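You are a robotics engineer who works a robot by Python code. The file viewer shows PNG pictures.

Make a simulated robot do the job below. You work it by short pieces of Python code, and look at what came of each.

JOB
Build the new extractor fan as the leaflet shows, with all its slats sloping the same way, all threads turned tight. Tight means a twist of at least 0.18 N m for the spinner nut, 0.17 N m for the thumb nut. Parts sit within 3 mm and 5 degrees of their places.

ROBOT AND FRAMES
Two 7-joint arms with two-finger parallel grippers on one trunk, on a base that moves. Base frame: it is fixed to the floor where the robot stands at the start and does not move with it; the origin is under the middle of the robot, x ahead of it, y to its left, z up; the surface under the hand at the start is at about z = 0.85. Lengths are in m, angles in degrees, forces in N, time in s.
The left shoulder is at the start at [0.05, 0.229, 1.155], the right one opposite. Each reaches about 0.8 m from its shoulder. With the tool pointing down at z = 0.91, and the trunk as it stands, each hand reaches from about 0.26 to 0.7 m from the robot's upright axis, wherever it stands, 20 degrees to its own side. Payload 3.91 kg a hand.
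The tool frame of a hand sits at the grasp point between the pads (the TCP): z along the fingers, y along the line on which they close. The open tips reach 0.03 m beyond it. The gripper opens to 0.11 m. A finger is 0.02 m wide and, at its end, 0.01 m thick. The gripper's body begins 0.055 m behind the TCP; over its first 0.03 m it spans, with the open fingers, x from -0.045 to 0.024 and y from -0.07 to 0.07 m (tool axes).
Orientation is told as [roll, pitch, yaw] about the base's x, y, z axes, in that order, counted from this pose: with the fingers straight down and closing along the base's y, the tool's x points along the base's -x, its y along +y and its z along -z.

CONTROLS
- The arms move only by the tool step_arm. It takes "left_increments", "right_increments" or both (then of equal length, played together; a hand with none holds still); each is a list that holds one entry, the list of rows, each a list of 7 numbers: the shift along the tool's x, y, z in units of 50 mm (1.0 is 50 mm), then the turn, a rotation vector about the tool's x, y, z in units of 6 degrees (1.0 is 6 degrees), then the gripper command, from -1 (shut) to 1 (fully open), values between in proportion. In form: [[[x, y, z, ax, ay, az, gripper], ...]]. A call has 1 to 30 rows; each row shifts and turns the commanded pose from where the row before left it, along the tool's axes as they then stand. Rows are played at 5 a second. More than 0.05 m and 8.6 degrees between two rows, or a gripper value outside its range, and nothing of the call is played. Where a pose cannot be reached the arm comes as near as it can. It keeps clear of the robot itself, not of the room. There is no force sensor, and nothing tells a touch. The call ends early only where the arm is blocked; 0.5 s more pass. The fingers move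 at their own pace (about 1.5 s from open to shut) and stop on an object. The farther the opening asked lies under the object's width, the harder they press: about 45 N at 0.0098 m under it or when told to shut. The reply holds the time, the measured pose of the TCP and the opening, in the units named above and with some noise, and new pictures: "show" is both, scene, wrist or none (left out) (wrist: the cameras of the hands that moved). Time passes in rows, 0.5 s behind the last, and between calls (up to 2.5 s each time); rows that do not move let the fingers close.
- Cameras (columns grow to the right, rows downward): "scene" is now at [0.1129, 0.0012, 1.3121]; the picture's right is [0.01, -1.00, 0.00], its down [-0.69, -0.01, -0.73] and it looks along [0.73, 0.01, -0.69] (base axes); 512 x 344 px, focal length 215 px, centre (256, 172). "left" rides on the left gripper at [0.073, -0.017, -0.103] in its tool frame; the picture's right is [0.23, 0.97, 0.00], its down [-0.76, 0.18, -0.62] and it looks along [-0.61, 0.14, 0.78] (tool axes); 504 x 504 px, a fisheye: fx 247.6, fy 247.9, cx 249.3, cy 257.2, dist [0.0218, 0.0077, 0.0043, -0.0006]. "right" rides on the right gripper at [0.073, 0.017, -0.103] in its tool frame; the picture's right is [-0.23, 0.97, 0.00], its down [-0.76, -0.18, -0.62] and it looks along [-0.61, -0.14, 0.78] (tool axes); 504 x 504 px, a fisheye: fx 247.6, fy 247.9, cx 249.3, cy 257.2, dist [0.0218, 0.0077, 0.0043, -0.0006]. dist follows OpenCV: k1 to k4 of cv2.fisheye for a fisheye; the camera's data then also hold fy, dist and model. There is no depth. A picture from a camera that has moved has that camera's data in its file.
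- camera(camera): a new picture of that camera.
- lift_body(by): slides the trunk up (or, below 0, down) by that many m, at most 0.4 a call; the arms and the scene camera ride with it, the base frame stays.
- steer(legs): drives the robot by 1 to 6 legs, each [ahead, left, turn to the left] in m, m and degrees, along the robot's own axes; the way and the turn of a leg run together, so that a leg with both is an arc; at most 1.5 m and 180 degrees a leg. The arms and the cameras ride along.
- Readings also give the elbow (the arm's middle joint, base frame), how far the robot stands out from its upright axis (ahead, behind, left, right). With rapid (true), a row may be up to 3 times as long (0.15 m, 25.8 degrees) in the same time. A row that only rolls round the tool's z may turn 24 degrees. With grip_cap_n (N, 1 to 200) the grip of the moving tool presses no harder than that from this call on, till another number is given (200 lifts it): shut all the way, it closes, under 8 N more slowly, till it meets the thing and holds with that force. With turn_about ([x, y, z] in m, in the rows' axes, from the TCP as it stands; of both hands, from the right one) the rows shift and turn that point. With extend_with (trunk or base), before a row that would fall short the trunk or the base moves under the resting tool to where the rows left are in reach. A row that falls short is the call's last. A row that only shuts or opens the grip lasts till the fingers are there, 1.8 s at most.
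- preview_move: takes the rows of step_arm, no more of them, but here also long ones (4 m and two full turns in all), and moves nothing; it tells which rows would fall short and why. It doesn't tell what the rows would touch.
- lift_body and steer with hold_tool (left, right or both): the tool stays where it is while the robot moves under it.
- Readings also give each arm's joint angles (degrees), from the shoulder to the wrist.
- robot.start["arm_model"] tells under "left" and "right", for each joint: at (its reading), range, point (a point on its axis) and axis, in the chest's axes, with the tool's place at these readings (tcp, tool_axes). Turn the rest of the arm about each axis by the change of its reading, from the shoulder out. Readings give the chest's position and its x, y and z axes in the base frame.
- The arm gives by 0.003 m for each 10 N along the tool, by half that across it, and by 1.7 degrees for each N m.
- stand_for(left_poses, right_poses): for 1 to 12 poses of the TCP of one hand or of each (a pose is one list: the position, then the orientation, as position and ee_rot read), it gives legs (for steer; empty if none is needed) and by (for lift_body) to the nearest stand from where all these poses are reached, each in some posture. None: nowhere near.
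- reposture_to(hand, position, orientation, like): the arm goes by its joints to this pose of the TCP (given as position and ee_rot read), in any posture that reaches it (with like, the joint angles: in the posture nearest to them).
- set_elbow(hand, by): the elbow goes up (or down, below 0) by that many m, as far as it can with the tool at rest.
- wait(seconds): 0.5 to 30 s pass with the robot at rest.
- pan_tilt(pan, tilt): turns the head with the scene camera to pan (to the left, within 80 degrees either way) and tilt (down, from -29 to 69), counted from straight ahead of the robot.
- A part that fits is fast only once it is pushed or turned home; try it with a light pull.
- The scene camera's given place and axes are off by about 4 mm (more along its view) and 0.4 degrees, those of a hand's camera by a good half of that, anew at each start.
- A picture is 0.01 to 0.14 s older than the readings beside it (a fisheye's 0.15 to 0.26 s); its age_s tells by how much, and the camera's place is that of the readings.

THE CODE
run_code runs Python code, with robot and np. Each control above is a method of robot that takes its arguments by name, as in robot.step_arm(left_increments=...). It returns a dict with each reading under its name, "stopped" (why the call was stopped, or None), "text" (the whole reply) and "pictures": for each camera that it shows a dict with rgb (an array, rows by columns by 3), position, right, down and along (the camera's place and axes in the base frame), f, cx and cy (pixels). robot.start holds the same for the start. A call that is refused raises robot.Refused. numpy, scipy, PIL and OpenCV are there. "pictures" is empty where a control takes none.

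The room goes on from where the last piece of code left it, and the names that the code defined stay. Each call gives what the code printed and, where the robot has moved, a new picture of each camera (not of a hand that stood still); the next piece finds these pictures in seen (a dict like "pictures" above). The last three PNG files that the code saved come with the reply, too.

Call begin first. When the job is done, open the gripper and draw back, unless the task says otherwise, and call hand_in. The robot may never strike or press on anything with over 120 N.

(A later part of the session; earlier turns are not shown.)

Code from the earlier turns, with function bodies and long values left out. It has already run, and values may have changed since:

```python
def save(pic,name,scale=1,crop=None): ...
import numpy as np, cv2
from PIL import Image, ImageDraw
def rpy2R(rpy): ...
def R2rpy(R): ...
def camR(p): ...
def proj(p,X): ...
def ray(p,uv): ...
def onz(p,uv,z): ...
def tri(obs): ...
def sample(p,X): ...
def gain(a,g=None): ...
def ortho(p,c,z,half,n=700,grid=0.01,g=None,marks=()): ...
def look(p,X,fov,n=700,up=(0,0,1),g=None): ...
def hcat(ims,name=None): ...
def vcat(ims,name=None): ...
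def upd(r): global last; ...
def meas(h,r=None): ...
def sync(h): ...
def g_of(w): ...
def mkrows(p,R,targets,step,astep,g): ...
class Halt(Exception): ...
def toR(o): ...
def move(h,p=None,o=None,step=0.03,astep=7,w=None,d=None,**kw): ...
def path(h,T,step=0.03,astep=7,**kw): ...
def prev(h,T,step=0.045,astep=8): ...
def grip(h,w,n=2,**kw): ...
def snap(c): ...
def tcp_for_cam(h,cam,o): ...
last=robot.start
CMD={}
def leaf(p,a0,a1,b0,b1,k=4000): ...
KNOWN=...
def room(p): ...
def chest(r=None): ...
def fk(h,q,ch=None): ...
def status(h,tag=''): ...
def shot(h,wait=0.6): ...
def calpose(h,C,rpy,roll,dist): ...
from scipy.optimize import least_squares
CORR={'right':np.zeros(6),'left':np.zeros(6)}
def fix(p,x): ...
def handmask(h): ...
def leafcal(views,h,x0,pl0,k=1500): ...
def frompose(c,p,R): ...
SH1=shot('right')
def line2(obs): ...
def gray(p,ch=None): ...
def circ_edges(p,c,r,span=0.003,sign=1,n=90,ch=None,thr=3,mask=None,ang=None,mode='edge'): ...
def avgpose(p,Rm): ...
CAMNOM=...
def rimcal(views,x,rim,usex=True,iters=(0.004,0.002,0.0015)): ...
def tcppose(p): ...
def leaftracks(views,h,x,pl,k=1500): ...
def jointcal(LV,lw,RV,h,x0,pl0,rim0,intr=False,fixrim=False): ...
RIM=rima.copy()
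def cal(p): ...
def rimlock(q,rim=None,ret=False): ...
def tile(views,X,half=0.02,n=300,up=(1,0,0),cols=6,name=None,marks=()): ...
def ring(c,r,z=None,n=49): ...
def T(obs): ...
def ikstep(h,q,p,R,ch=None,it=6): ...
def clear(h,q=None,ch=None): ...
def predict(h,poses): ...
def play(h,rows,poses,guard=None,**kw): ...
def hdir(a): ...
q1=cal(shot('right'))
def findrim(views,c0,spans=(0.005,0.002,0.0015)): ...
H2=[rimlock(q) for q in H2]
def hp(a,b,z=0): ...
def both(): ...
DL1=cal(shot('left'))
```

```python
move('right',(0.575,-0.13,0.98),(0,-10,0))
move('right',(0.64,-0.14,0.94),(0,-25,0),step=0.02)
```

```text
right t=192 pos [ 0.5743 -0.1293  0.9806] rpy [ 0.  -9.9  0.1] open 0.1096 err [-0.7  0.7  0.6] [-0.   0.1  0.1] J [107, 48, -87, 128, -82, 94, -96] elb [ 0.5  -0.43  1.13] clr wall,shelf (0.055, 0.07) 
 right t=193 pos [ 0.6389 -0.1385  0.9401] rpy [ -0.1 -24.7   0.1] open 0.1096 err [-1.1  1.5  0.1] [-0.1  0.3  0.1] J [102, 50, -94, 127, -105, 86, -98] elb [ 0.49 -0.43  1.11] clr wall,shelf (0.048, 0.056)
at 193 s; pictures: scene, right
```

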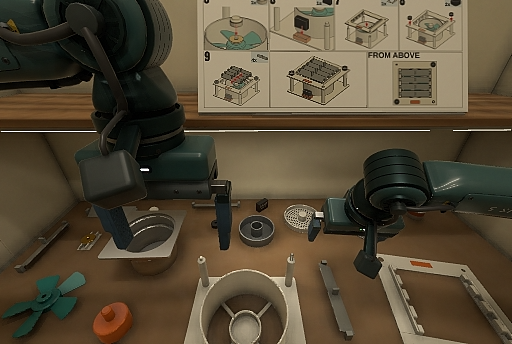

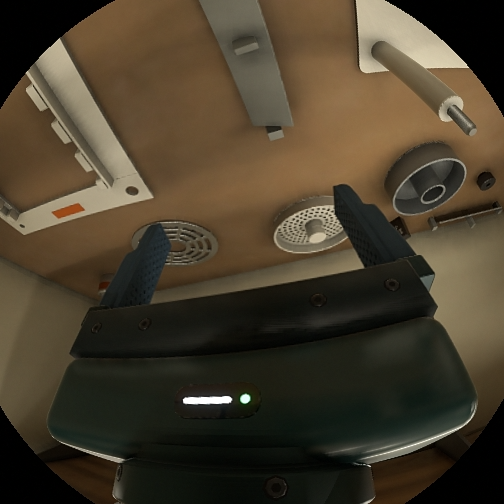

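```python
t,R,pts,axs=fk('right',last['right_joint angles']); Ps=seen['scene']; w=pts[5]; print(w,proj(Ps,w),axs[5])
d=ray(Ps,(392,149)); print('wrist radius',np.linalg.norm(np.cross(w-Ps['position'],d)))
im=Image.fromarray(gain(Ps['rgb'])).crop((290,110,512,290)).resize((888,720),Image.LANCZOS); im.save('b.png')
upd(robot.set_elbow(hand='right',by=-0.06)); status('right')
move('right',(0.71,-0.20,0.925),(0,-30,-5),step=0.02)
move('right',(0.765,-0.29,0.925),(0,-32,-12),step=0.02)
M0=cal(shot('right'))
save(look(M0,(0.812,-0.394,0.875),40,700),'a.png')
```

```text
[ 0.5612 -0.1379  1.1128] [389.0019 173.7725] [-0.9006  0.1317 -0.4142]
wrist radius 0.03041123857047786
 right t=194 pos [ 0.64   -0.14    0.9406] rpy [  0.  -25.1   0.2] open 0.1096 err [0.  0.  0.6] [ 0.  -0.1  0.2] J [84, 49, -75, 127, -112, 97, -101] elb [ 0.5  -0.43  1.06] clr wall,shelf (0.05, 0.058) 
 right t=196 pos [ 0.7108 -0.2     0.9247] rpy [  0.1 -29.8  -4.9] open 0.1096 err [ 0.8  0.  -0.3] [0.1 0.2 0.1] J [81, 56, -76, 118, -119, 88, -111] elb [ 0.47 -0.45  1.05] clr wall,shelf (0.027, 0.027) 
GUARD right [0.008 0.009] [5 5] 6 [  81.   62.  -76.  105. -120.   81. -120.]
Traceback (most recent call last):
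  File "code35", line 7, in <module>
    move('right',(0.765,-0.29,0.925),(0,-32,-12),step=0.02)
    ~~~~^^^^^^^^^^^^^^^^^^^^^^^^^^^^^^^^^^^^^^^^^^^^^^^^^^^
Halt: guard
at 196 s; pictures: scene, right, b.png
```

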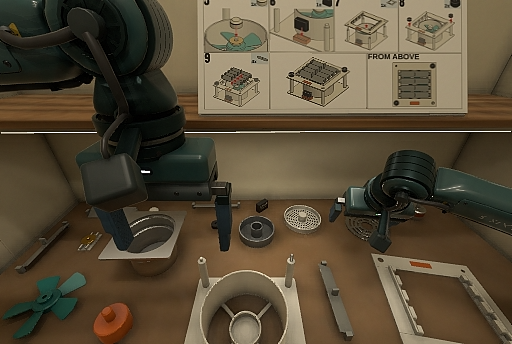

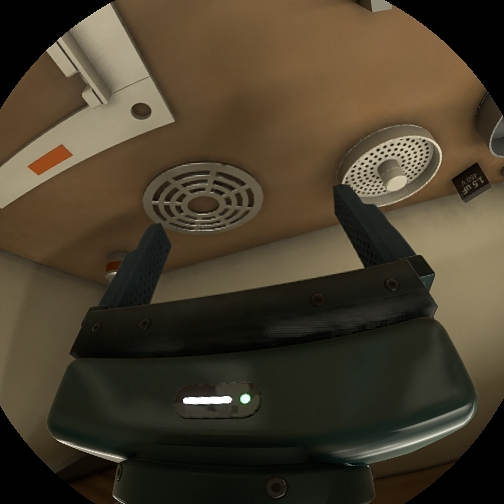

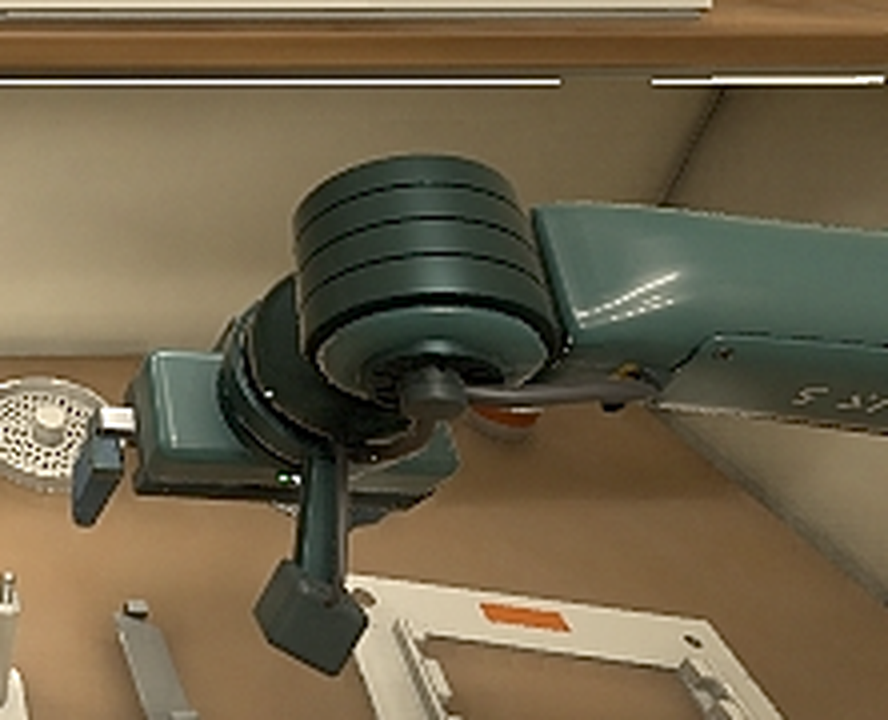

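```python
def tw(w,o): return np.array(w,float)+0.19*toR(o)[:,2]
move('right',tw((0.63,-0.185,1.08),(0,-30,-5)),(0,-30,-5),step=0.02)
move('right',tw((0.72,-0.24,1.08),(0,-22,-25)),(0,-22,-25),step=0.02)
M0=cal(shot('right'))
vm0=look(M0,(0.812,-0.394,0.875),35,700); save(vm0,'a.png')
```

```text
right t=197 pos [ 0.725  -0.1925  0.915 ] rpy [  0.1 -29.8  -4.9] open 0.1096 err [ 0.4  0.8 -0.5] [0.1 0.2 0.1] J [80, 53, -77, 114, -121, 86, -111] elb [ 0.49 -0.45  1.05] clr wall,shelf (0.035, 0.026) 
 right t=199 pos [ 0.7836 -0.2689  0.9046] rpy [  0.  -21.8 -25.2] open 0.1096 err [-0.9  1.2  0.8] [ 0.1  0.2 -0.2] J [81, 50, -76, 92, -116, 90, -111] elb [ 0.5  -0.44  1.04] clr wall,shelf (0.044, 0.017)
at 199 s; pictures: scene, right, a.png
```

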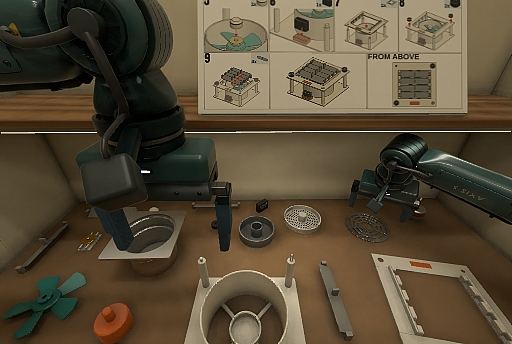

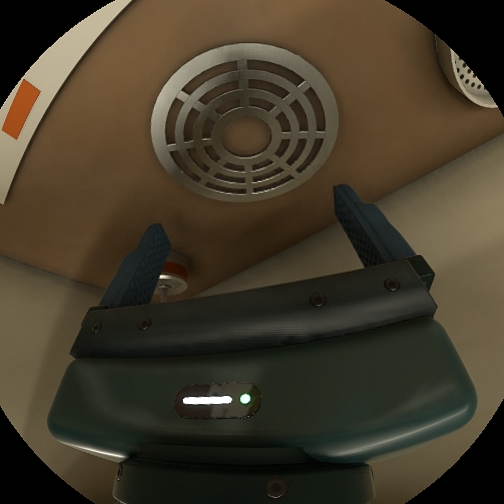

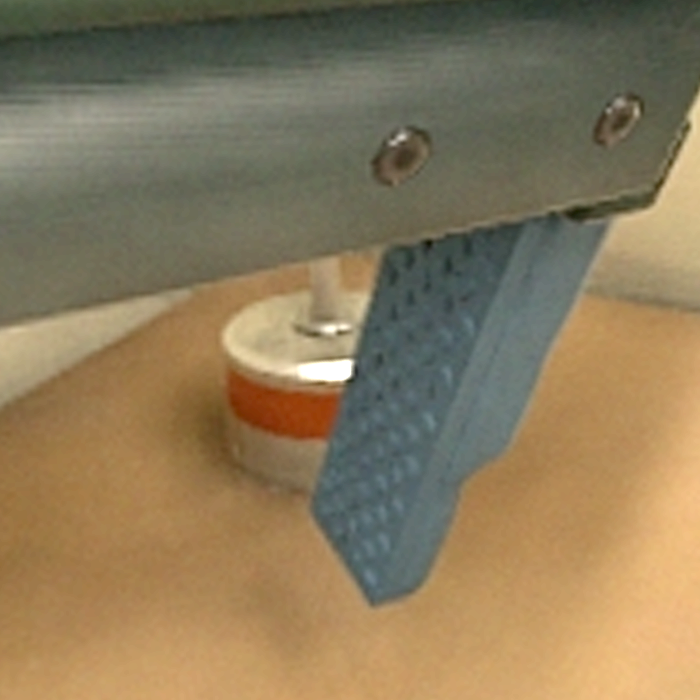

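```python
move('right',(0.78,-0.335,0.905),(0,-22,-62),step=0.015)
M1=cal(shot('right'))
move('right',(0.77,-0.375,0.90),(0,-15,-30),step=0.015)
M2=cal(shot('right'))
vm=tile([M1,M2],(0.812,-0.394,0.885),0.05,750,up=(0,0,1),name='a.png')
```

```text
right t=201 pos [ 0.7794 -0.3345  0.9048] rpy [  0.2 -21.8 -62.3] open 0.1096 err [-0.6  0.5 -0.2] [ 0.3 -0.1 -0.2] J [81, 51, -75, 84, -118, 100, -84] elb [ 0.49 -0.44  1.05] clr wall,shelf (0.044, 0.019) 
GUARD right [0.011 0.014] [4 3] 5 [  80.   60.  -73.   85. -108.   89. -123.]
Traceback (most recent call last):
  File "code37", line 4, in <module>
    move('right',(0.77,-0.375,0.90),(0,-15,-30),step=0.015)
    ~~~~^^^^^^^^^^^^^^^^^^^^^^^^^^^^^^^^^^^^^^^^^^^^^^^^^^^
Halt: guard
at 201 s; pictures: scene, right
```

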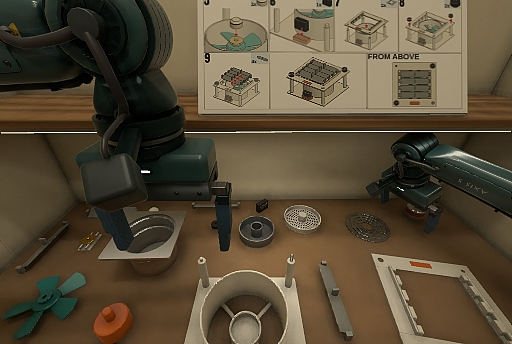

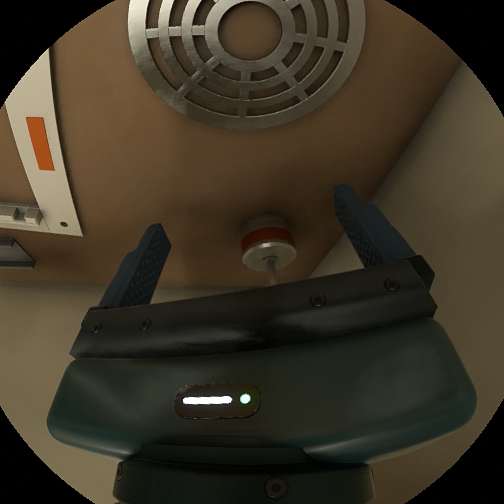

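```python
move('right',(0.797,-0.365,0.899),(0,-15,-62),step=0.01)
M2=cal(shot('right'))
vm=tile([M1,M2,cal(SH1)],(0.812,-0.394,0.885),0.05,640,up=(0,0,1),name='a.png')
```

```text
right t=202 pos [ 0.7959 -0.3643  0.8991] rpy [  0.3 -15.  -62. ] open 0.1096 err [-1.1  0.7  0.1] [ 0.1 -0.3  0.1] J [81, 50, -73, 73, -113, 97, -94] elb [ 0.5  -0.43  1.05] clr wall,shelf (0.045, 0.02)
at 203 s; pictures: scene, right, a.png
```

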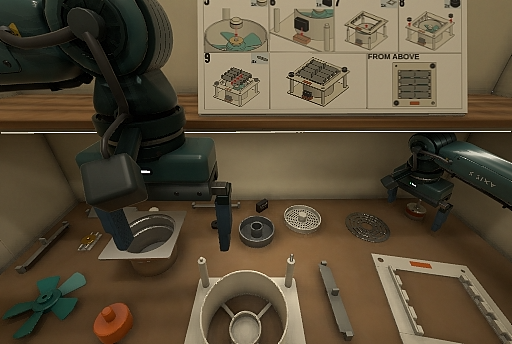

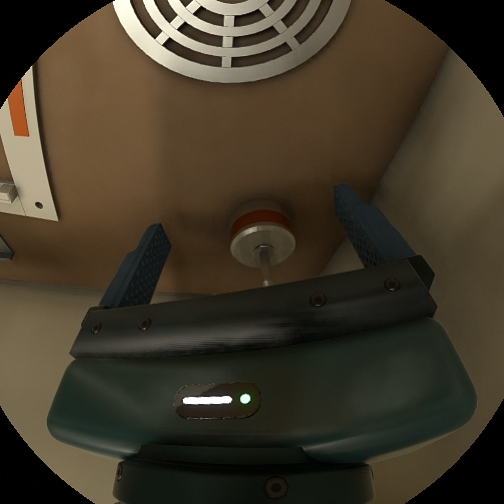

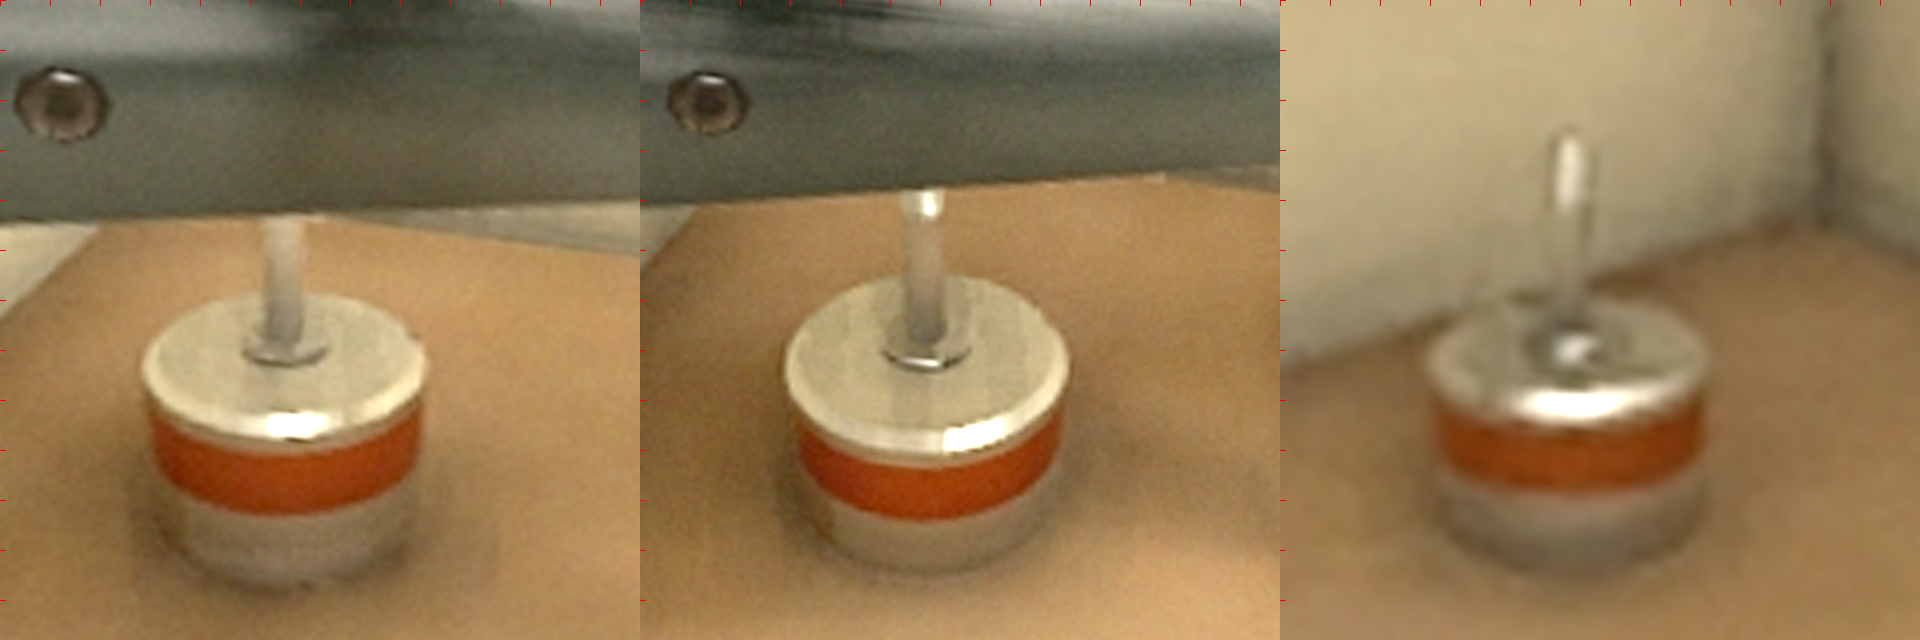

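```python
def fitcyl(obs,z0):
    # obs: (view,uv,level index or fixed z)
    def res(z):
        return [(np.linalg.norm(onz(v,uv,z[3+l] if isinstance(l,int) else l)[:2]-z[:2])-z[2])*1000 for v,uv,l in obs]
    s=least_squares(res,z0,x_scale=1e-3); print(s.x,s.fun.round(1)); return s.x
a,b,c=vm
mz=fitcyl([(a,(141,366),0),(a,(430,366),0),(a,(287,445),0),(b,(144,367),0),(b,(431,367),0),(b,(288,458),0),(c,(143,360),0),(c,(432,360),0),(a,(287,588),0.85),(b,(288,573),0.85),(c,(290,575),0.85),(a,(287,516),1),(b,(288,521),1),(c,(290,493),1)],[0.812,-0.39,0.022,0.875,0.865])
def zon(v,uv,c):
    d=ray(v,uv); t=((np.array(c[:2])-v['position'][:2])@d[:2])/(d[:2]@d[:2]); return (v['position']+d*t)[2]
print('tip',zon(c,(288,135),mz),'thread start',zon(c,(288,205),mz),zon(b,(285,208),mz),'collar',zon(b,(287,340),mz),zon(a,(286,338),mz))
tile([M1,M2],(mz[0],mz[1],0.875),0.04,640,up=(0,0,1),name='a.png',marks=[ring(mz,mz[2],z) for z in(0.85,mz[3],mz[4])]);
cupv=[circ_edges(q,np.r_[RIM[:2],0.865],0.0255,0.002,-1,thr=10) for q in H2]
print([np.median(np.linalg.norm(onz(q,e,0.865)[:,:2]-RIM[:2],axis=1)) for q,e in zip(H2,cupv)])
cupv=[circ_edges(q,np.r_[RIM[:2],0.865],0.0225,0.002,1,thr=10) for q in H2]
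print([np.median(np.linalg.norm(onz(q,e,0.865)[:,:2]-RIM[:2],axis=1)) for q,e in zip(H2,cupv)])
tile([q1,H2[0]],hp(0,0,0.86),0.06,700,name='b.png');
```

```text
[ 0.8176 -0.3925  0.0228  0.8765  0.8639] [ 0.   0.5  0.3 -0.3  0.8 -0.3  0.9 -0.8 -0.  -1.4 -0.1  0.4  0.3 -0.4]
tip 0.9142163282491919 thread start 0.9027101862822997 0.9049087097568436 collar 0.8805924220492511 0.8813660397580624
[np.float64(0.025500000000070005), np.float64(0.025599999999865432), np.float64(0.025699999999871354)]
[np.float64(0.022799999999962996), np.float64(0.02269999999992231), np.float64(0.02280000000008902)]
at 203 s; pictures: a.png, b.png
```

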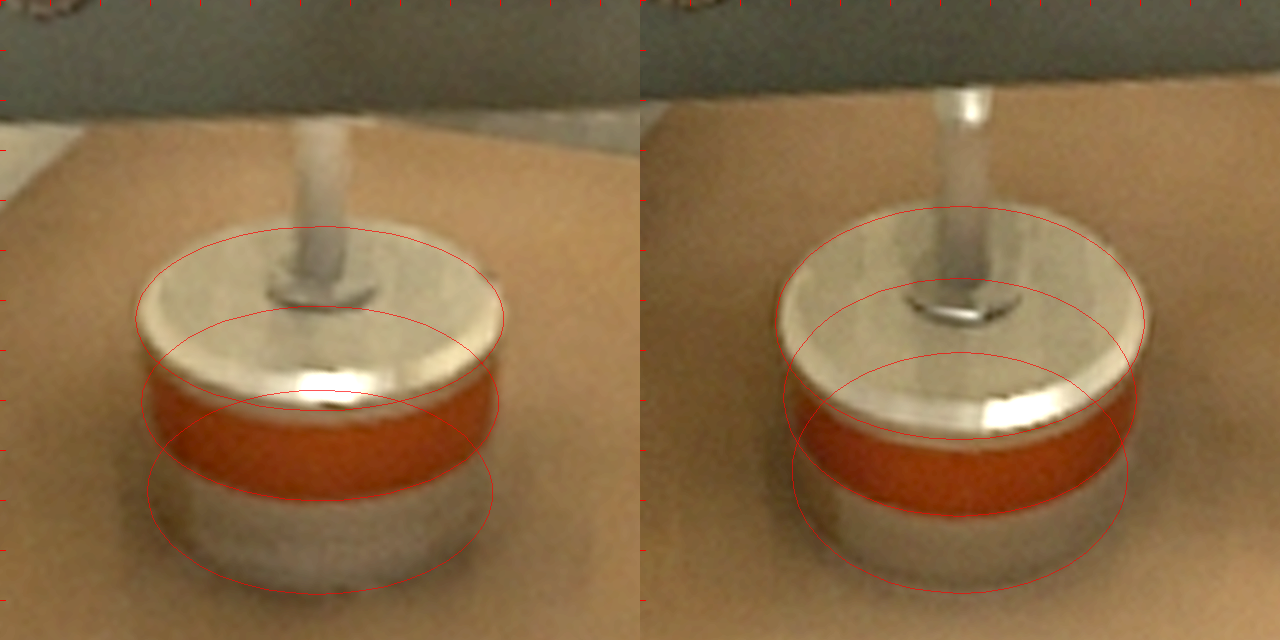

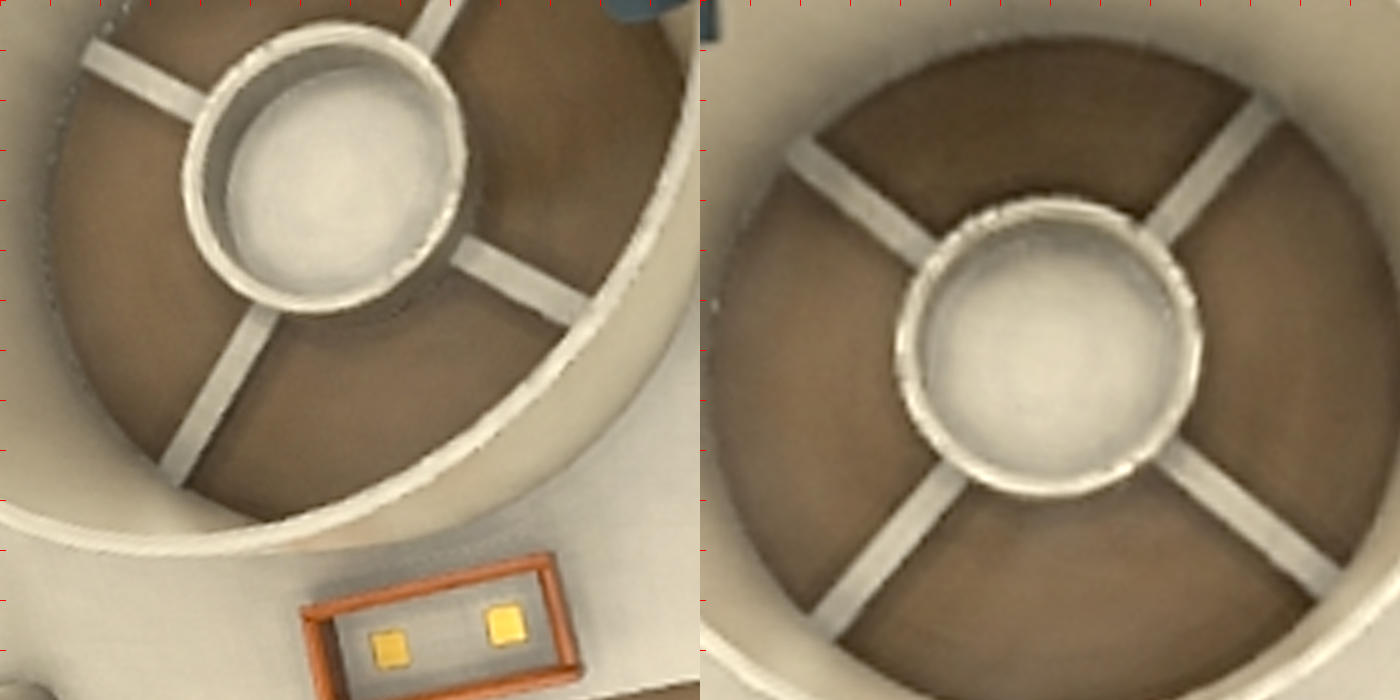

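```python
print('wall',room(onz(M2,[(455,50),(400,150)],0.85)), room(onz(M0,[(490,137),(300,250)],0.85)))
path('right',[((0.797,-0.376,0.897),(0,-8,-38)),((0.805,-0.389,0.896),(0,-2,-15)),((0.8176,-0.3925,0.8955),(0,0,0))],step=0.005,astep=4)
M3=cal(shot('right'))
mc=np.r_[mz[:2],0]
tile([M3],(mz[0],mz[1],0.875),0.05,800,up=(0,0,1),name='a.png',marks=[ring(mz,mz[2],z) for z in(0.85,mz[3],mz[4])]);
```

```text
wall [[ 0.8654 -0.2988  0.85  ]
 [ 0.8645 -0.3751  0.85  ]] [[ 0.8539 -0.1509  0.85  ]
 [ 0.8758 -0.3565  0.85  ]]
 right t=207 pos [ 0.8179 -0.392   0.8956] rpy [ 0.1  0.  -0.2] open 0.1096 err [0.3 0.5 0.1] [ 0.1 -0.  -0.2] J [90, 45, -87, 48, -92, 93, -172] elb [ 0.52 -0.41  1.07] clr wall,shelf (0.067, 0.012)
at 207 s; pictures: scene, right, a.png
```

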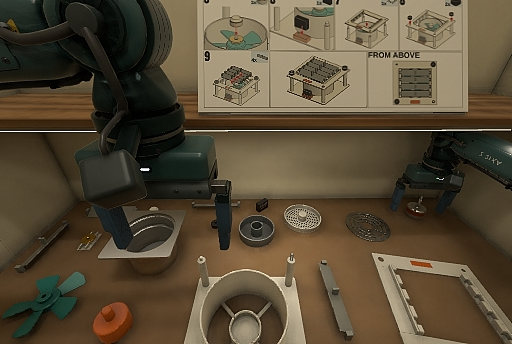

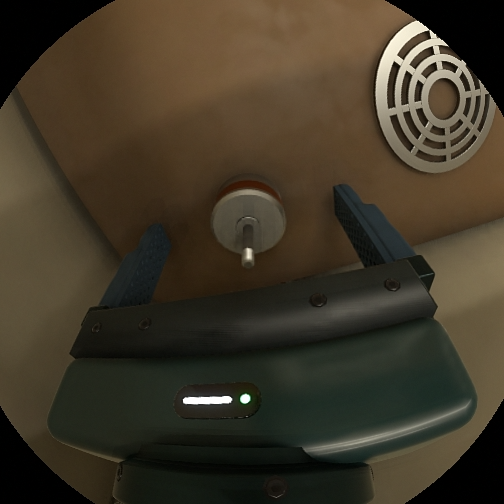

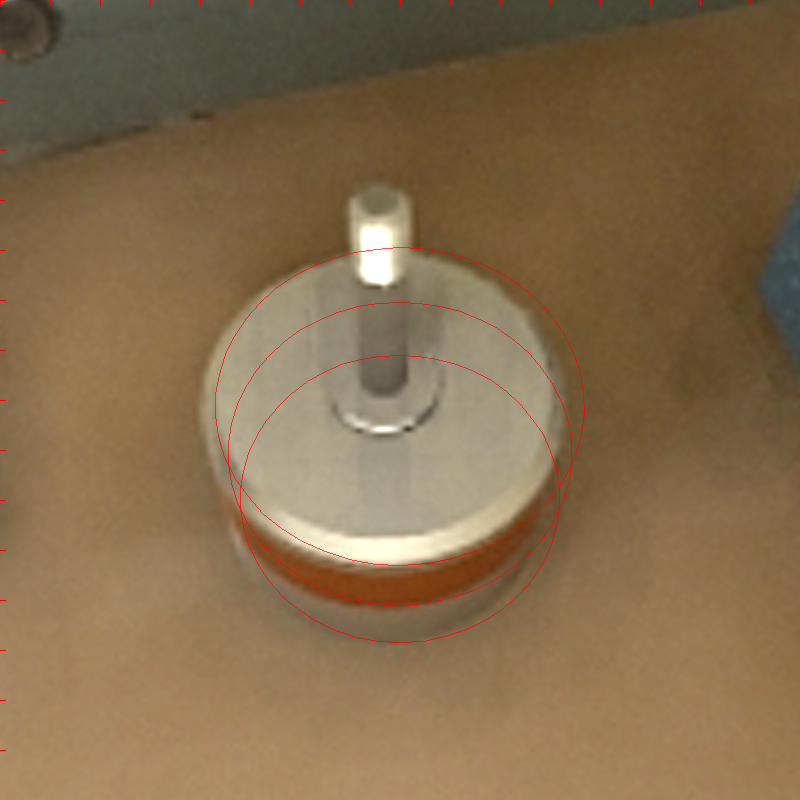

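```python
move('right',(0.8176,-0.3905,0.8955),(0,0,-10),step=0.005,astep=4)
grip('right',0.05,2,quiet=True,grip_cap_n=45); grip('right',0.03,3)
MG0=cal(shot('right'))
move('right',d=(0,0,0.004),step=0.002,guard=[0.02,0.007])
o=(0,-20,-25); move('right',tw((0.76,-0.335,1.086),o),o,step=0.008,astep=3,guard=[0.02,0.007])
MG1=cal(shot('right'))
hcat([MG0['rgb'],MG1['rgb']],'a.png')
```

```text
right t=208 pos [ 0.8168 -0.3897  0.8954] rpy [-0.2 -0.2 -9.9] open 0.1096 err [-0.8  0.8 -0.1] [-0.2 -0.2  0.1] J [90, 45, -86, 48, -92, 93, -162] elb [ 0.52 -0.41  1.07] clr wall,shelf (0.068, 0.012) 
 right t=211 pos [ 0.8167 -0.3896  0.8954] rpy [-0.2 -0.2 -9.9] open 0.0431 err [-0.9  0.9 -0.1] [-0.2 -0.2  0.1] J [90, 45, -86, 48, -92, 93, -162] elb [ 0.52 -0.41  1.07] clr wall,shelf (0.068, 0.012) 
 right t=212 pos [ 0.8171 -0.3892  0.8996] rpy [-0.1 -0.2 -9.9] open 0.0431 err [-0.5  1.3  0.1] [-0.1 -0.2  0.1] J [90, 45, -86, 48, -92, 93, -162] elb [ 0.52 -0.41  1.08] clr wall,shelf (0.067, 0.009) 
 right t=215 pos [ 0.8187 -0.362   0.9078] rpy [ -0.1 -19.9 -24.9] open 0.0431 err [-0.2  0.5  0.3] [-0.   0.1  0.1] J [91, 54, -89, 76, -105, 80, -128] elb [ 0.48 -0.45  1.08] clr wall,shelf (0.032, 0.009)
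at 216 s; pictures: scene, right, a.png
```

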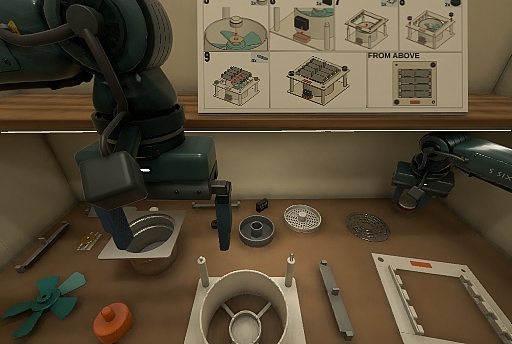

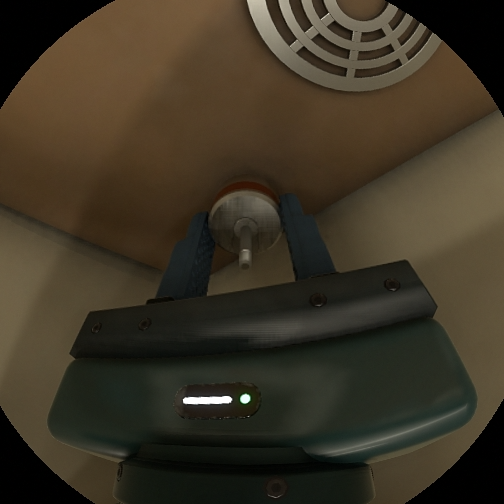

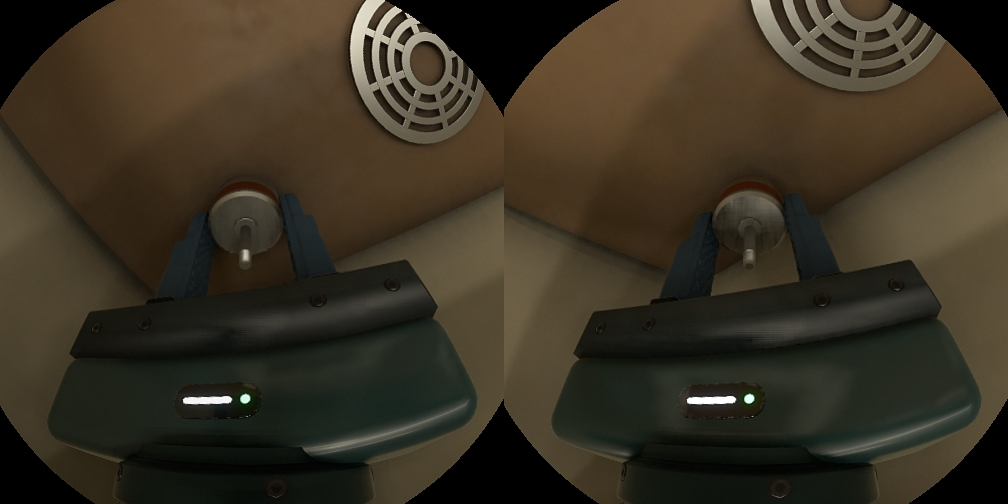

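```python
o=(0,-40,-35); move('right',tw((0.70,-0.24,1.078),o),o,step=0.012,astep=4,guard=[0.02,0.007])
upd(robot.steer(legs=[[-0.17,0.0,0]])); both()
```

```text
right t=217 pos [ 0.8003 -0.3097  0.933 ] rpy [  0.3 -39.9 -35.4] open 0.0431 err [0.3 0.4 0.5] [ 0.2 -0.1 -0.2] J [93, 54, -92, 98, -128, 85, -95] elb [ 0.48 -0.45  1.08] clr wall,shelf (0.033, 0.015) 
 left t=219 pos [0.3308 0.1096 1.0746] rpy [ 0.3 -0.4  4.4] open 0.1099 err [0. 0. 0.] [0. 0. 0.] J [126, 36, -89, 118, -54, 95, -96] elb [0.26 0.4  1.23] clr wall,shelf (0.069, 0.281) 
 right t=219 pos [ 0.6279 -0.3231  0.9326] rpy [ -0.2 -40.  -35.1] open 0.0431 err [0. 0. 0.] [0. 0. 0.] J [93, 54, -93, 98, -128, 85, -95] elb [ 0.31 -0.46  1.08] clr wall,shelf (0.033, 0.107) 
base [0.0302, -0.0121, 4.3] chest [0.0297, -0.0139, 1.0706] [0.614, 0.295, 0.45, 0.532] {} None
at 219 s; pictures: scene, right, left
```

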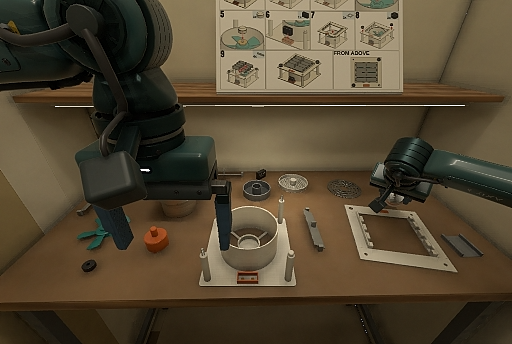

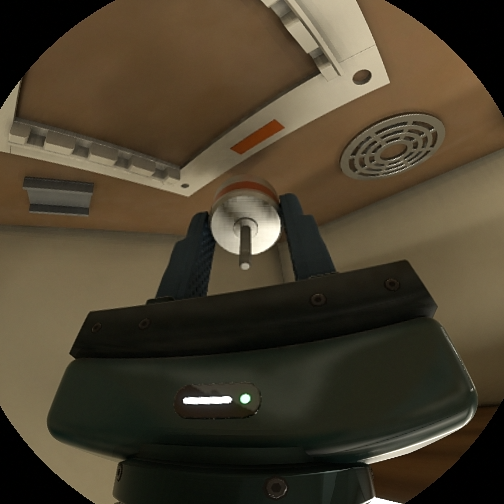

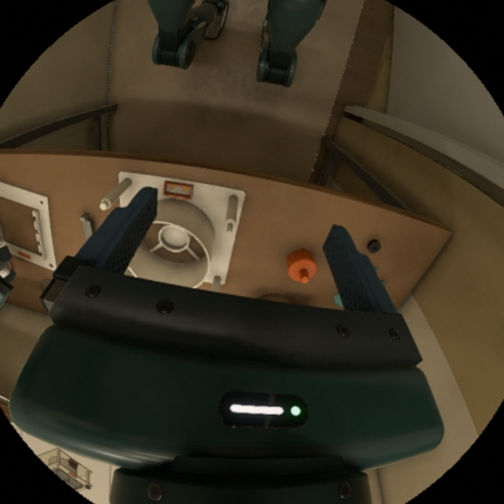

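```python
move('left',(0.42,0.14,1.07),(0,0,0),quiet=True); move('left',(0.53,0.25,1.03),(0,0,5))
move('right',(0.55,-0.18,1.0),(0,-10,-10),step=0.02)
move('right',(0.4976,0.0387,1.0),(0,0,4.6),step=0.02)
def toolcam(p):
    h=p['hand']; q=dict(p); q['position']=CAMNOM[h][0].copy(); q['right'],q['down'],q['along']=CAMNOM[h][1].T
    return fix(q,CORR[h])
def hand_of(q):
    """TCP pose implied by a (calibrated / rim-locked) picture"""
    t=toolcam(q); R=camR(q)@camR(t).T; return q['position']-R@t['position'],R
Q=cal(shot('right')); TQ=toolcam(Q); T0=toolcam(MG0)
def redc(p): a=p['rgb'].astype(np.float32); return a[...,0]-a[...,1]
vv=tile([T0,TQ],(0,0,0.015),0.035,800,up=(-1,0,0),name='a.png',marks=[ring((0,0,0),0.0226,z) for z in(0.0454,0.0454-0.0265,0.0454-0.0139)]+[ring((0,0,0),0.003,0.0454-0.064),ring((0,0,0),0.007,0.0454-0.031)])
```

```text
left t=222 pos [0.53   0.2485 1.0287] rpy [-0.3  0.4  4.9] open 0.1099 err [ 0.  -1.5 -1.3] [-0.3  0.4 -0.1] J [112, 38, -98, 80, -73, 99, -138] elb [0.29 0.41 1.16] clr wall,shelf (0.057, 0.069) 
 right t=225 pos [ 0.5514 -0.179   0.9987] rpy [ -0.1 -10.3  -9.8] open 0.0431 err [ 1.4  1.  -1.3] [-0.1 -0.3  0.2] J [99, 42, -82, 95, -92, 100, -113] elb [ 0.35 -0.41  1.11] clr wall,shelf (0.078, 0.1) 
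 right t=228 pos [0.4986 0.038  0.9991] rpy [0.4 0.  4.6] open 0.0431 err [ 1.  -0.7 -0.9] [0.4 0.  0. ] J [99, 8, -81, 77, -83, 102, -110] elb [ 0.4  -0.24  1.12] clr wall,shelf (0.246, 0.103)
at 228 s; pictures: scene, right, left, a.png
```

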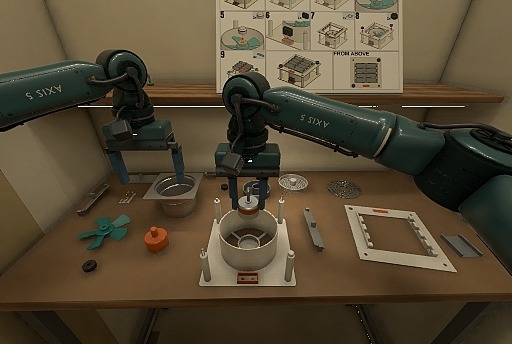

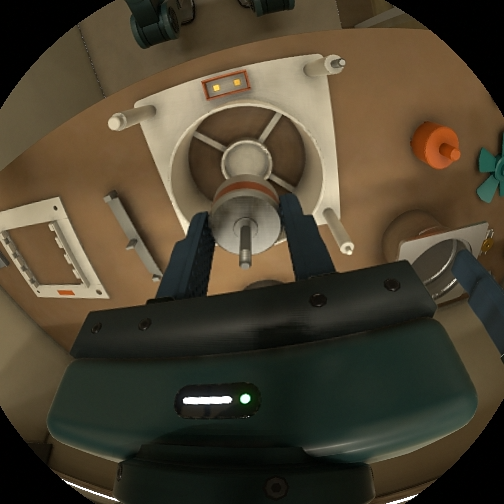

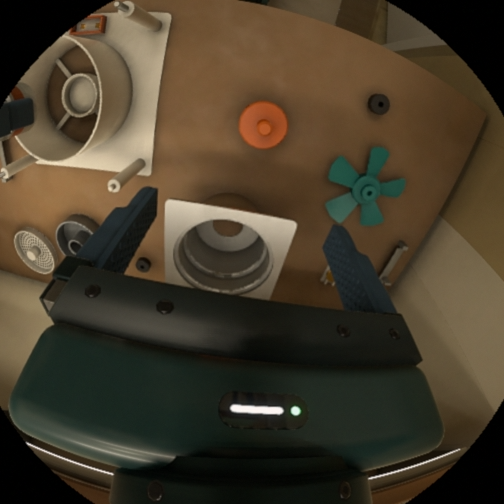

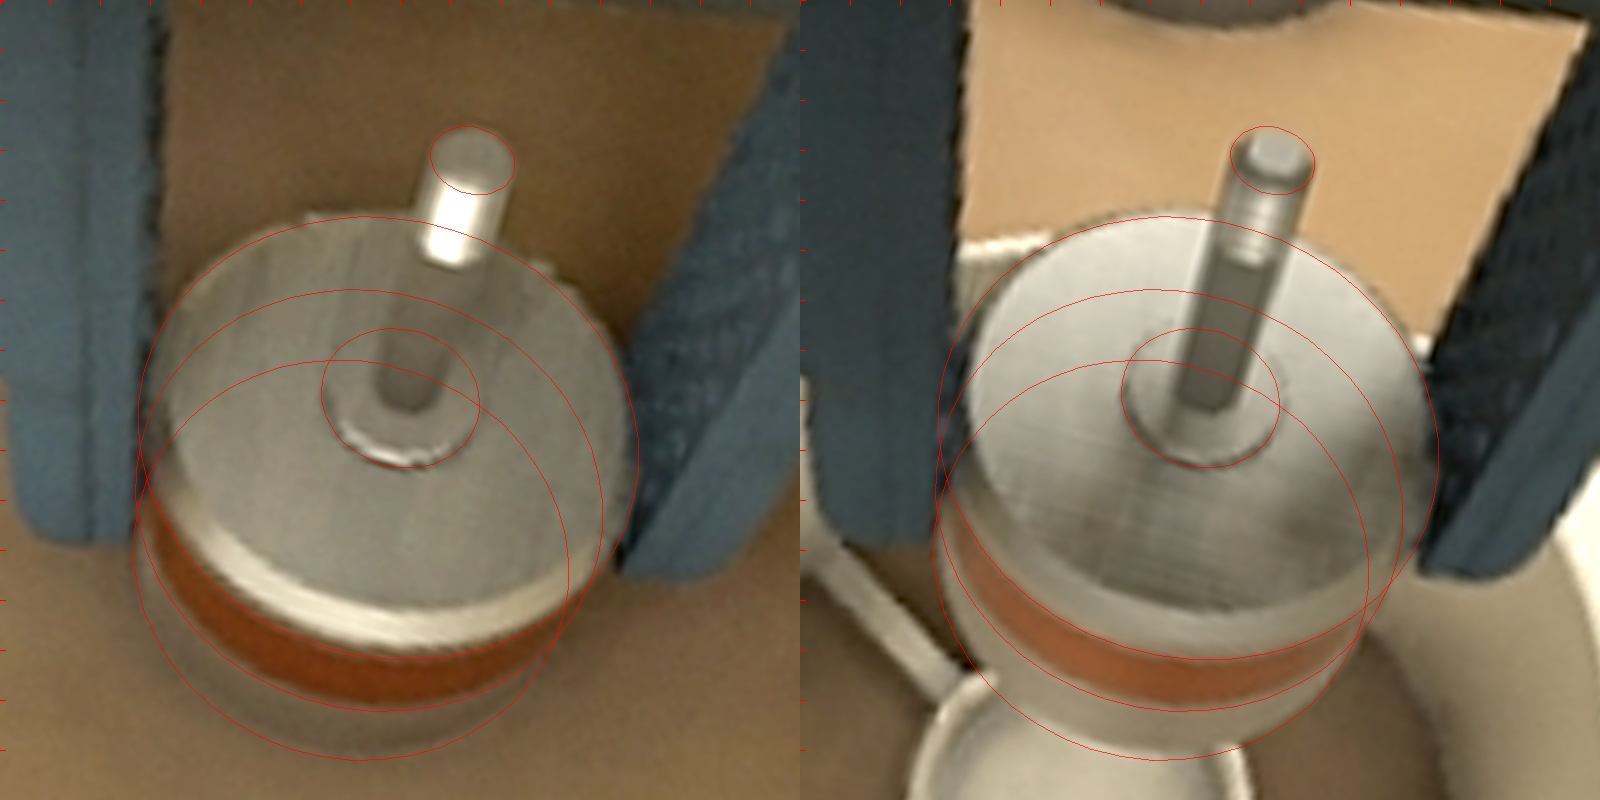

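```python
lib8=r'''
def box_pts(x0,x1,y0,y1,z0,z1,n=6):
    g=np.linspace(0,1,n); return np.array([[x0+(x1-x0)*a,y0+(y1-y0)*b,z0+(z1-z0)*c] for a in g for b in g for c in g])
def cyl_pts(r,z0,z1,c=(0,0)): return np.vstack([ring((c[0],c[1],z),r) for z in (z0,z1)])
HELD={'left':[],'right':[]}
def dynmask(q):
    h=q['hand']; t=toolcam(q); w=q.get('open',0.11)/2
    m=np.zeros((504,504),np.uint8); cv2.circle(m,(250,257),262,255,-1)
    body=[(0,310),(90,300),(410,255),(504,240),(504,504),(0,504)] if h=='right' else [(0,245),(85,258),(415,310),(504,320),(504,504),(0,504)]
    cv2.fillPoly(m,[np.array(body)],0)
    for P in [box_pts(-0.012,0.012,w-0.001,w+0.017,-0.05,0.032),box_pts(-0.012,0.012,-w-0.017,-w+0.001,-0.05,0.032)]+q.get('held',[]):
        cv2.fillConvexPoly(m,cv2.convexHull(proj(t,P).astype(np.int32)),0)
    return cv2.erode(m,np.ones((5,5),np.uint8))
def see(h,wait=0.6):
    p=shot(h,wait); p['open']=last[h+'_opening']; p['held']=list(HELD[h]); return cal(p)
def rimlock(q,rim=None,verbose=False,spans=(0.003,0.0015)):
    rim=RIM if rim is None else rim
    q=dict(q); m=dynmask(q); p0=q['position']
    for span in spans:
        e=circ_edges(q,rim[:3],rim[3],span,1,mask=m,thr=8,n=144)
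        s=least_squares(lambda z:np.r_[(np.linalg.norm(onz(q,e,rim[2]-z[2])[:,:2]+z[:2]-rim[:2],axis=1)-rim[3])*1000,(z+q['position']-p0)*np.array([100,100,1000])],np.zeros(3),loss='soft_l1',f_scale=0.2,x_scale=1e-3)
        q['position']=q['position']+s.x
    if verbose: print('rimlock shift mm',np.round((q['position']-p0)*1000,2),'n',len(e),'med',np.median(np.abs(s.fun)).round(2))
    return q
def inhand(q,pt):
    p,R=hand_of(q); return p+R@np.array(pt)
'''
open('lib8.py','w').write(lib8); exec(lib8)
HELD['right']=[cyl_pts(0.024,0.015,0.047),cyl_pts(0.004,-0.02,0.02)]
mb=np.array([-0.0003,0,0.0454])
move('right',(RIM[0],RIM[1],0.945),step=0.015)
Q=rimlock(see('right'),verbose=True); e=inhand(Q,mb); print(e,(e[:2]-RIM[:2])*1000,R2rpy(hand_of(Q)[1]))
move('right',d=np.r_[RIM[:2]-e[:2],-0.030],step=0.008)
Q=rimlock(see('right'),verbose=True); e=inhand(Q,mb); print(e,(e[:2]-RIM[:2])*1000,R2rpy(hand_of(Q)[1]))
tile([Q],hp(0,0,0.87),0.04,800,name='a.png',marks=[ring(hp(0,0,0.865),0.0228),ring(hp(0,0,0.865),0.0256)]);
```

```text
right t=230 pos [0.4992 0.0386 0.944 ] rpy [0.4 0.  4.6] open 0.0431 err [ 1.6 -0.1 -1. ] [0.4 0.  0. ] J [94, 9, -84, 80, -87, 97, -109] elb [ 0.41 -0.24  1.1 ] clr wall,shelf (0.24, 0.101) 
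rimlock shift mm [-0.83 -0.13  0.42] n 86 med 0.2
[0.4984 0.0386 0.8992] [ 0.8163 -0.0934] [ 0.3763 -0.0022  4.6104]
 right t=232 pos [0.4958 0.039  0.9149] rpy [0.3 0.1 4.7] open 0.0431 err [-1.   0.2 -0.1] [0.3 0.1 0.1] J [92, 10, -86, 82, -89, 94, -108] elb [ 0.41 -0.25  1.08] clr wall,shelf (0.238, 0.106) 
rimlock shift mm [0.4  0.   0.41] n 83 med 0.09
[0.4968 0.0388 0.8707] [-0.838   0.0891] [ 0.4323 -0.0301  4.6458]
at 233 s; pictures: scene, right, a.png
```

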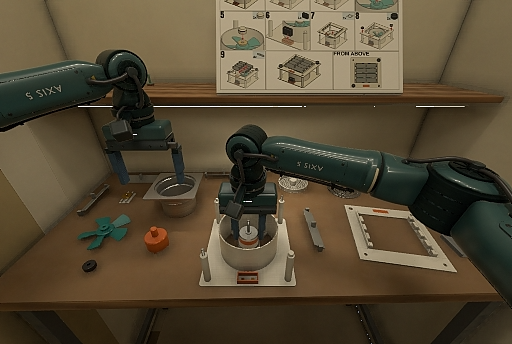

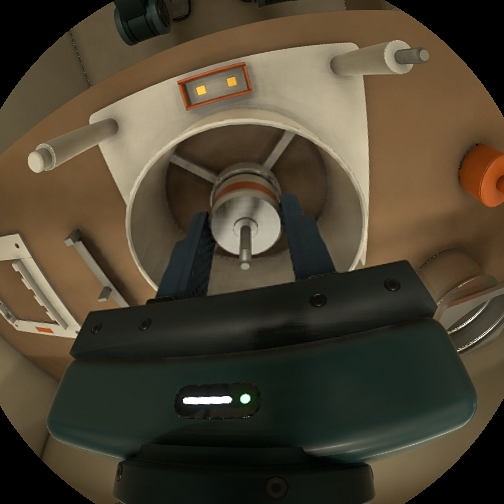

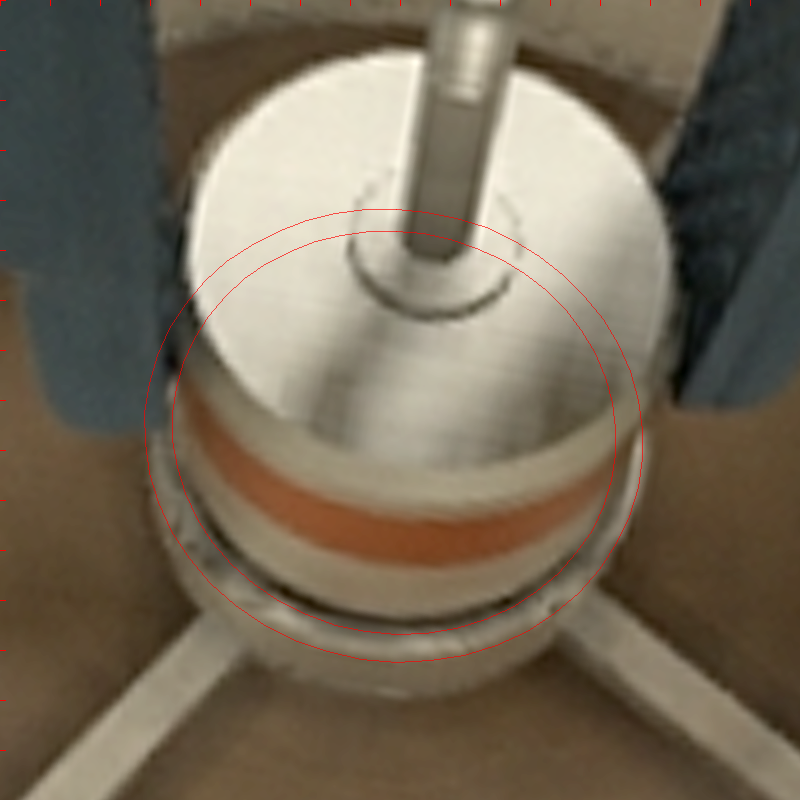

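```python
def probe(h,pt,steps,step=0.002,lock=True):
    for d in steps:
        move(h,d=d,step=step,quiet=True,tol=0.015)
        Q=see(h); Q=rimlock(Q) if lock else Q; p,R=hand_of(Q); e=inhand(Q,pt)
        print('cmd z %.4f'%CMD[h][0][2],'give mm',np.round((p-CMD[h][0])*1000,1),'part-centre mm',np.round((e[:2]-RIM[:2])*1000,1),'part z %.4f'%e[2],'rpy',R2rpy(R).round(2),'open',last[h+'_opening'])
    return Q
move('right',o=(-0.3,0,4.6),d=(0.0006,0,-0.002),step=0.002,quiet=True)
Q=probe('right',mb,[(0,0,-0.002),(0,0,-0.004),(0,0,-0.004),(0,0,-0.004),(0,0,-0.003)])
tile([Q],hp(0,0,0.87),0.04,800,name='a.png',marks=[ring(hp(0,0,0.865),0.0228),ring(hp(0,0,0.865),0.0256)]);
```

```text
cmd z 0.9110 give mm [ 0.5 -0.   1.3] part-centre mm [ 0.5 -0. ] part z 0.8669 rpy [-0.1   0.05  4.68] open 0.0431
cmd z 0.9070 give mm [ 0.5 -0.4 -1.5] part-centre mm [ 0.6 -0.4] part z 0.8601 rpy [-0.16 -0.    4.71] open 0.0431
cmd z 0.9030 give mm [0.6 0.1 0.8] part-centre mm [0.6 0.1] part z 0.8584 rpy [-0.11  0.02  4.71] open 0.0431
cmd z 0.8990 give mm [-0.1  0.   0.5] part-centre mm [-0.   0.1] part z 0.8541 rpy [-0.11  0.01  4.65] open 0.0431
cmd z 0.8960 give mm [ 0.7 -0.7  1.2] part-centre mm [ 0.9 -0.6] part z 0.8518 rpy [-0.06 -0.05  4.7 ] open 0.0431
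at 240 s; pictures: scene, right, a.png
```

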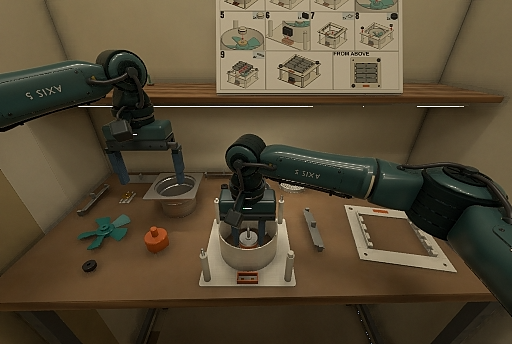

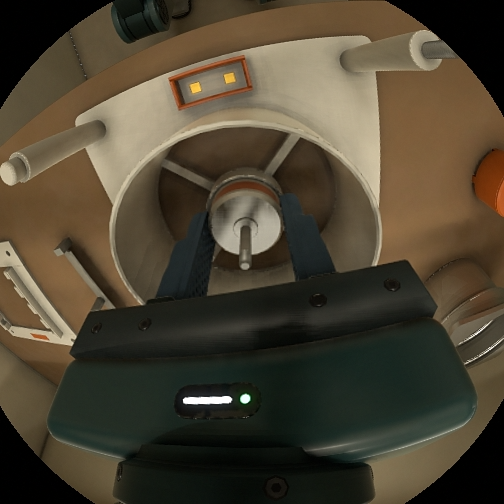

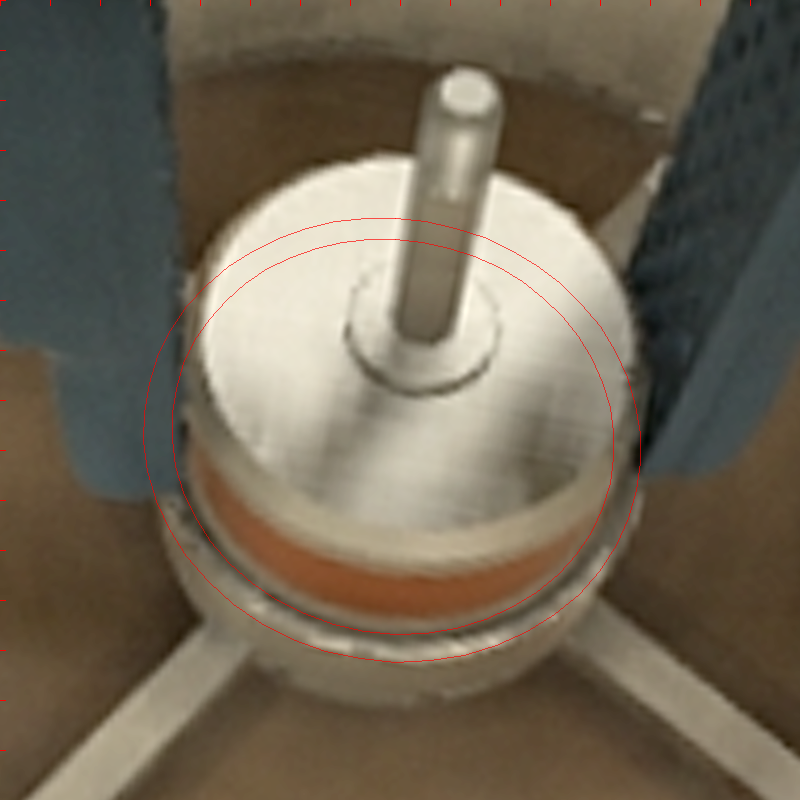

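```python
def blob(q,X,r,score,n=61):
    """centroid, on the plane z=X[2], of score(rgb) near X"""
    s=np.linspace(-r,r,n); P=np.zeros((n,n,3)); P[...,0]=X[0]+s[:,None]; P[...,1]=X[1]+s[None,:]; P[...,2]=X[2]
    w=score(sample(q,P).astype(np.float32)); lo=np.median(w); w=np.clip((w-lo)/(np.percentile(w,97)-lo+1e-6)-0.3,0,0.5)
    return (P*w[...,None]).sum((0,1))/w.sum()
gold=lambda a:a[...,1]-a[...,2]
def contacts(q): return [blob(q,hp(-0.0812,b,0.8535),0.0055,gold) for b in(0.01,-0.01)]
def goldpx(q): return np.array([proj(q,c) for c in contacts(q)])
print(contacts(H2[0]),contacts(H2[1]),hp(-0.0812,0.01),hp(-0.0812,-0.01))
def shift(q1,q2,box):
    x0,y0,x1,y1=box; a=gray(q1)[y0:y1,x0:x1]; b=gray(q2)[y0:y1,x0:x1]; W=np.eye(2,3,dtype=np.float32)
    try: cv2.findTransformECC(a,b,W,cv2.MOTION_TRANSLATION,(3,50,1e-5),None,3)
    except Exception as e: return np.array([np.nan,np.nan])
    return W[:,2].round(2)
Qa=Q; print(goldpx(Q).ravel())
for i in range(4):
    Q=probe('right',mb,[(0,0,-0.002)]); print('   gold',goldpx(Q).ravel().round(2),'motor shift px',shift(Qa,Q,(232,240,260,275)))
```

```text
[array([0.416 , 0.0419, 0.8535]), array([0.4176, 0.022 , 0.8535])] [array([0.4158, 0.042 , 0.8535]), array([0.4175, 0.0221, 0.8535])] [0.4159 0.0422 0.    ] [0.4175 0.0223 0.    ]
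[229.1093  77.7194 195.1203  87.3942]
cmd z 0.8940 give mm [ 0.7 -0.6  3.3] part-centre mm [ 0.8 -0.6] part z 0.8519 rpy [-0.06 -0.05  4.7 ] open 0.0431
   gold [229.1   77.71 195.14  87.39] motor shift px [-0.01 -0.01]
cmd z 0.8920 give mm [ 0.7 -0.7  5. ] part-centre mm [ 0.9 -0.6] part z 0.8516 rpy [-0.06 -0.06  4.7 ] open 0.0431
   gold [229.12  77.7  195.12  87.4 ] motor shift px [ 0.   -0.01]
cmd z 0.8900 give mm [ 0.7 -0.6  6.8] part-centre mm [ 0.9 -0.5] part z 0.8514 rpy [-0.06 -0.06  4.7 ] open 0.0431
   gold [229.11  77.7  195.11  87.4 ] motor shift px [-0.01 -0.  ]
cmd z 0.8880 give mm [ 0.7 -0.6  9. ] part-centre mm [ 0.8 -0.5] part z 0.8516 rpy [-0.06 -0.07  4.7 ] open 0.0431
   gold [229.11  77.69 195.1   87.37] motor shift px [-0.01 -0.  ]
at 244 s; pictures: scene
```

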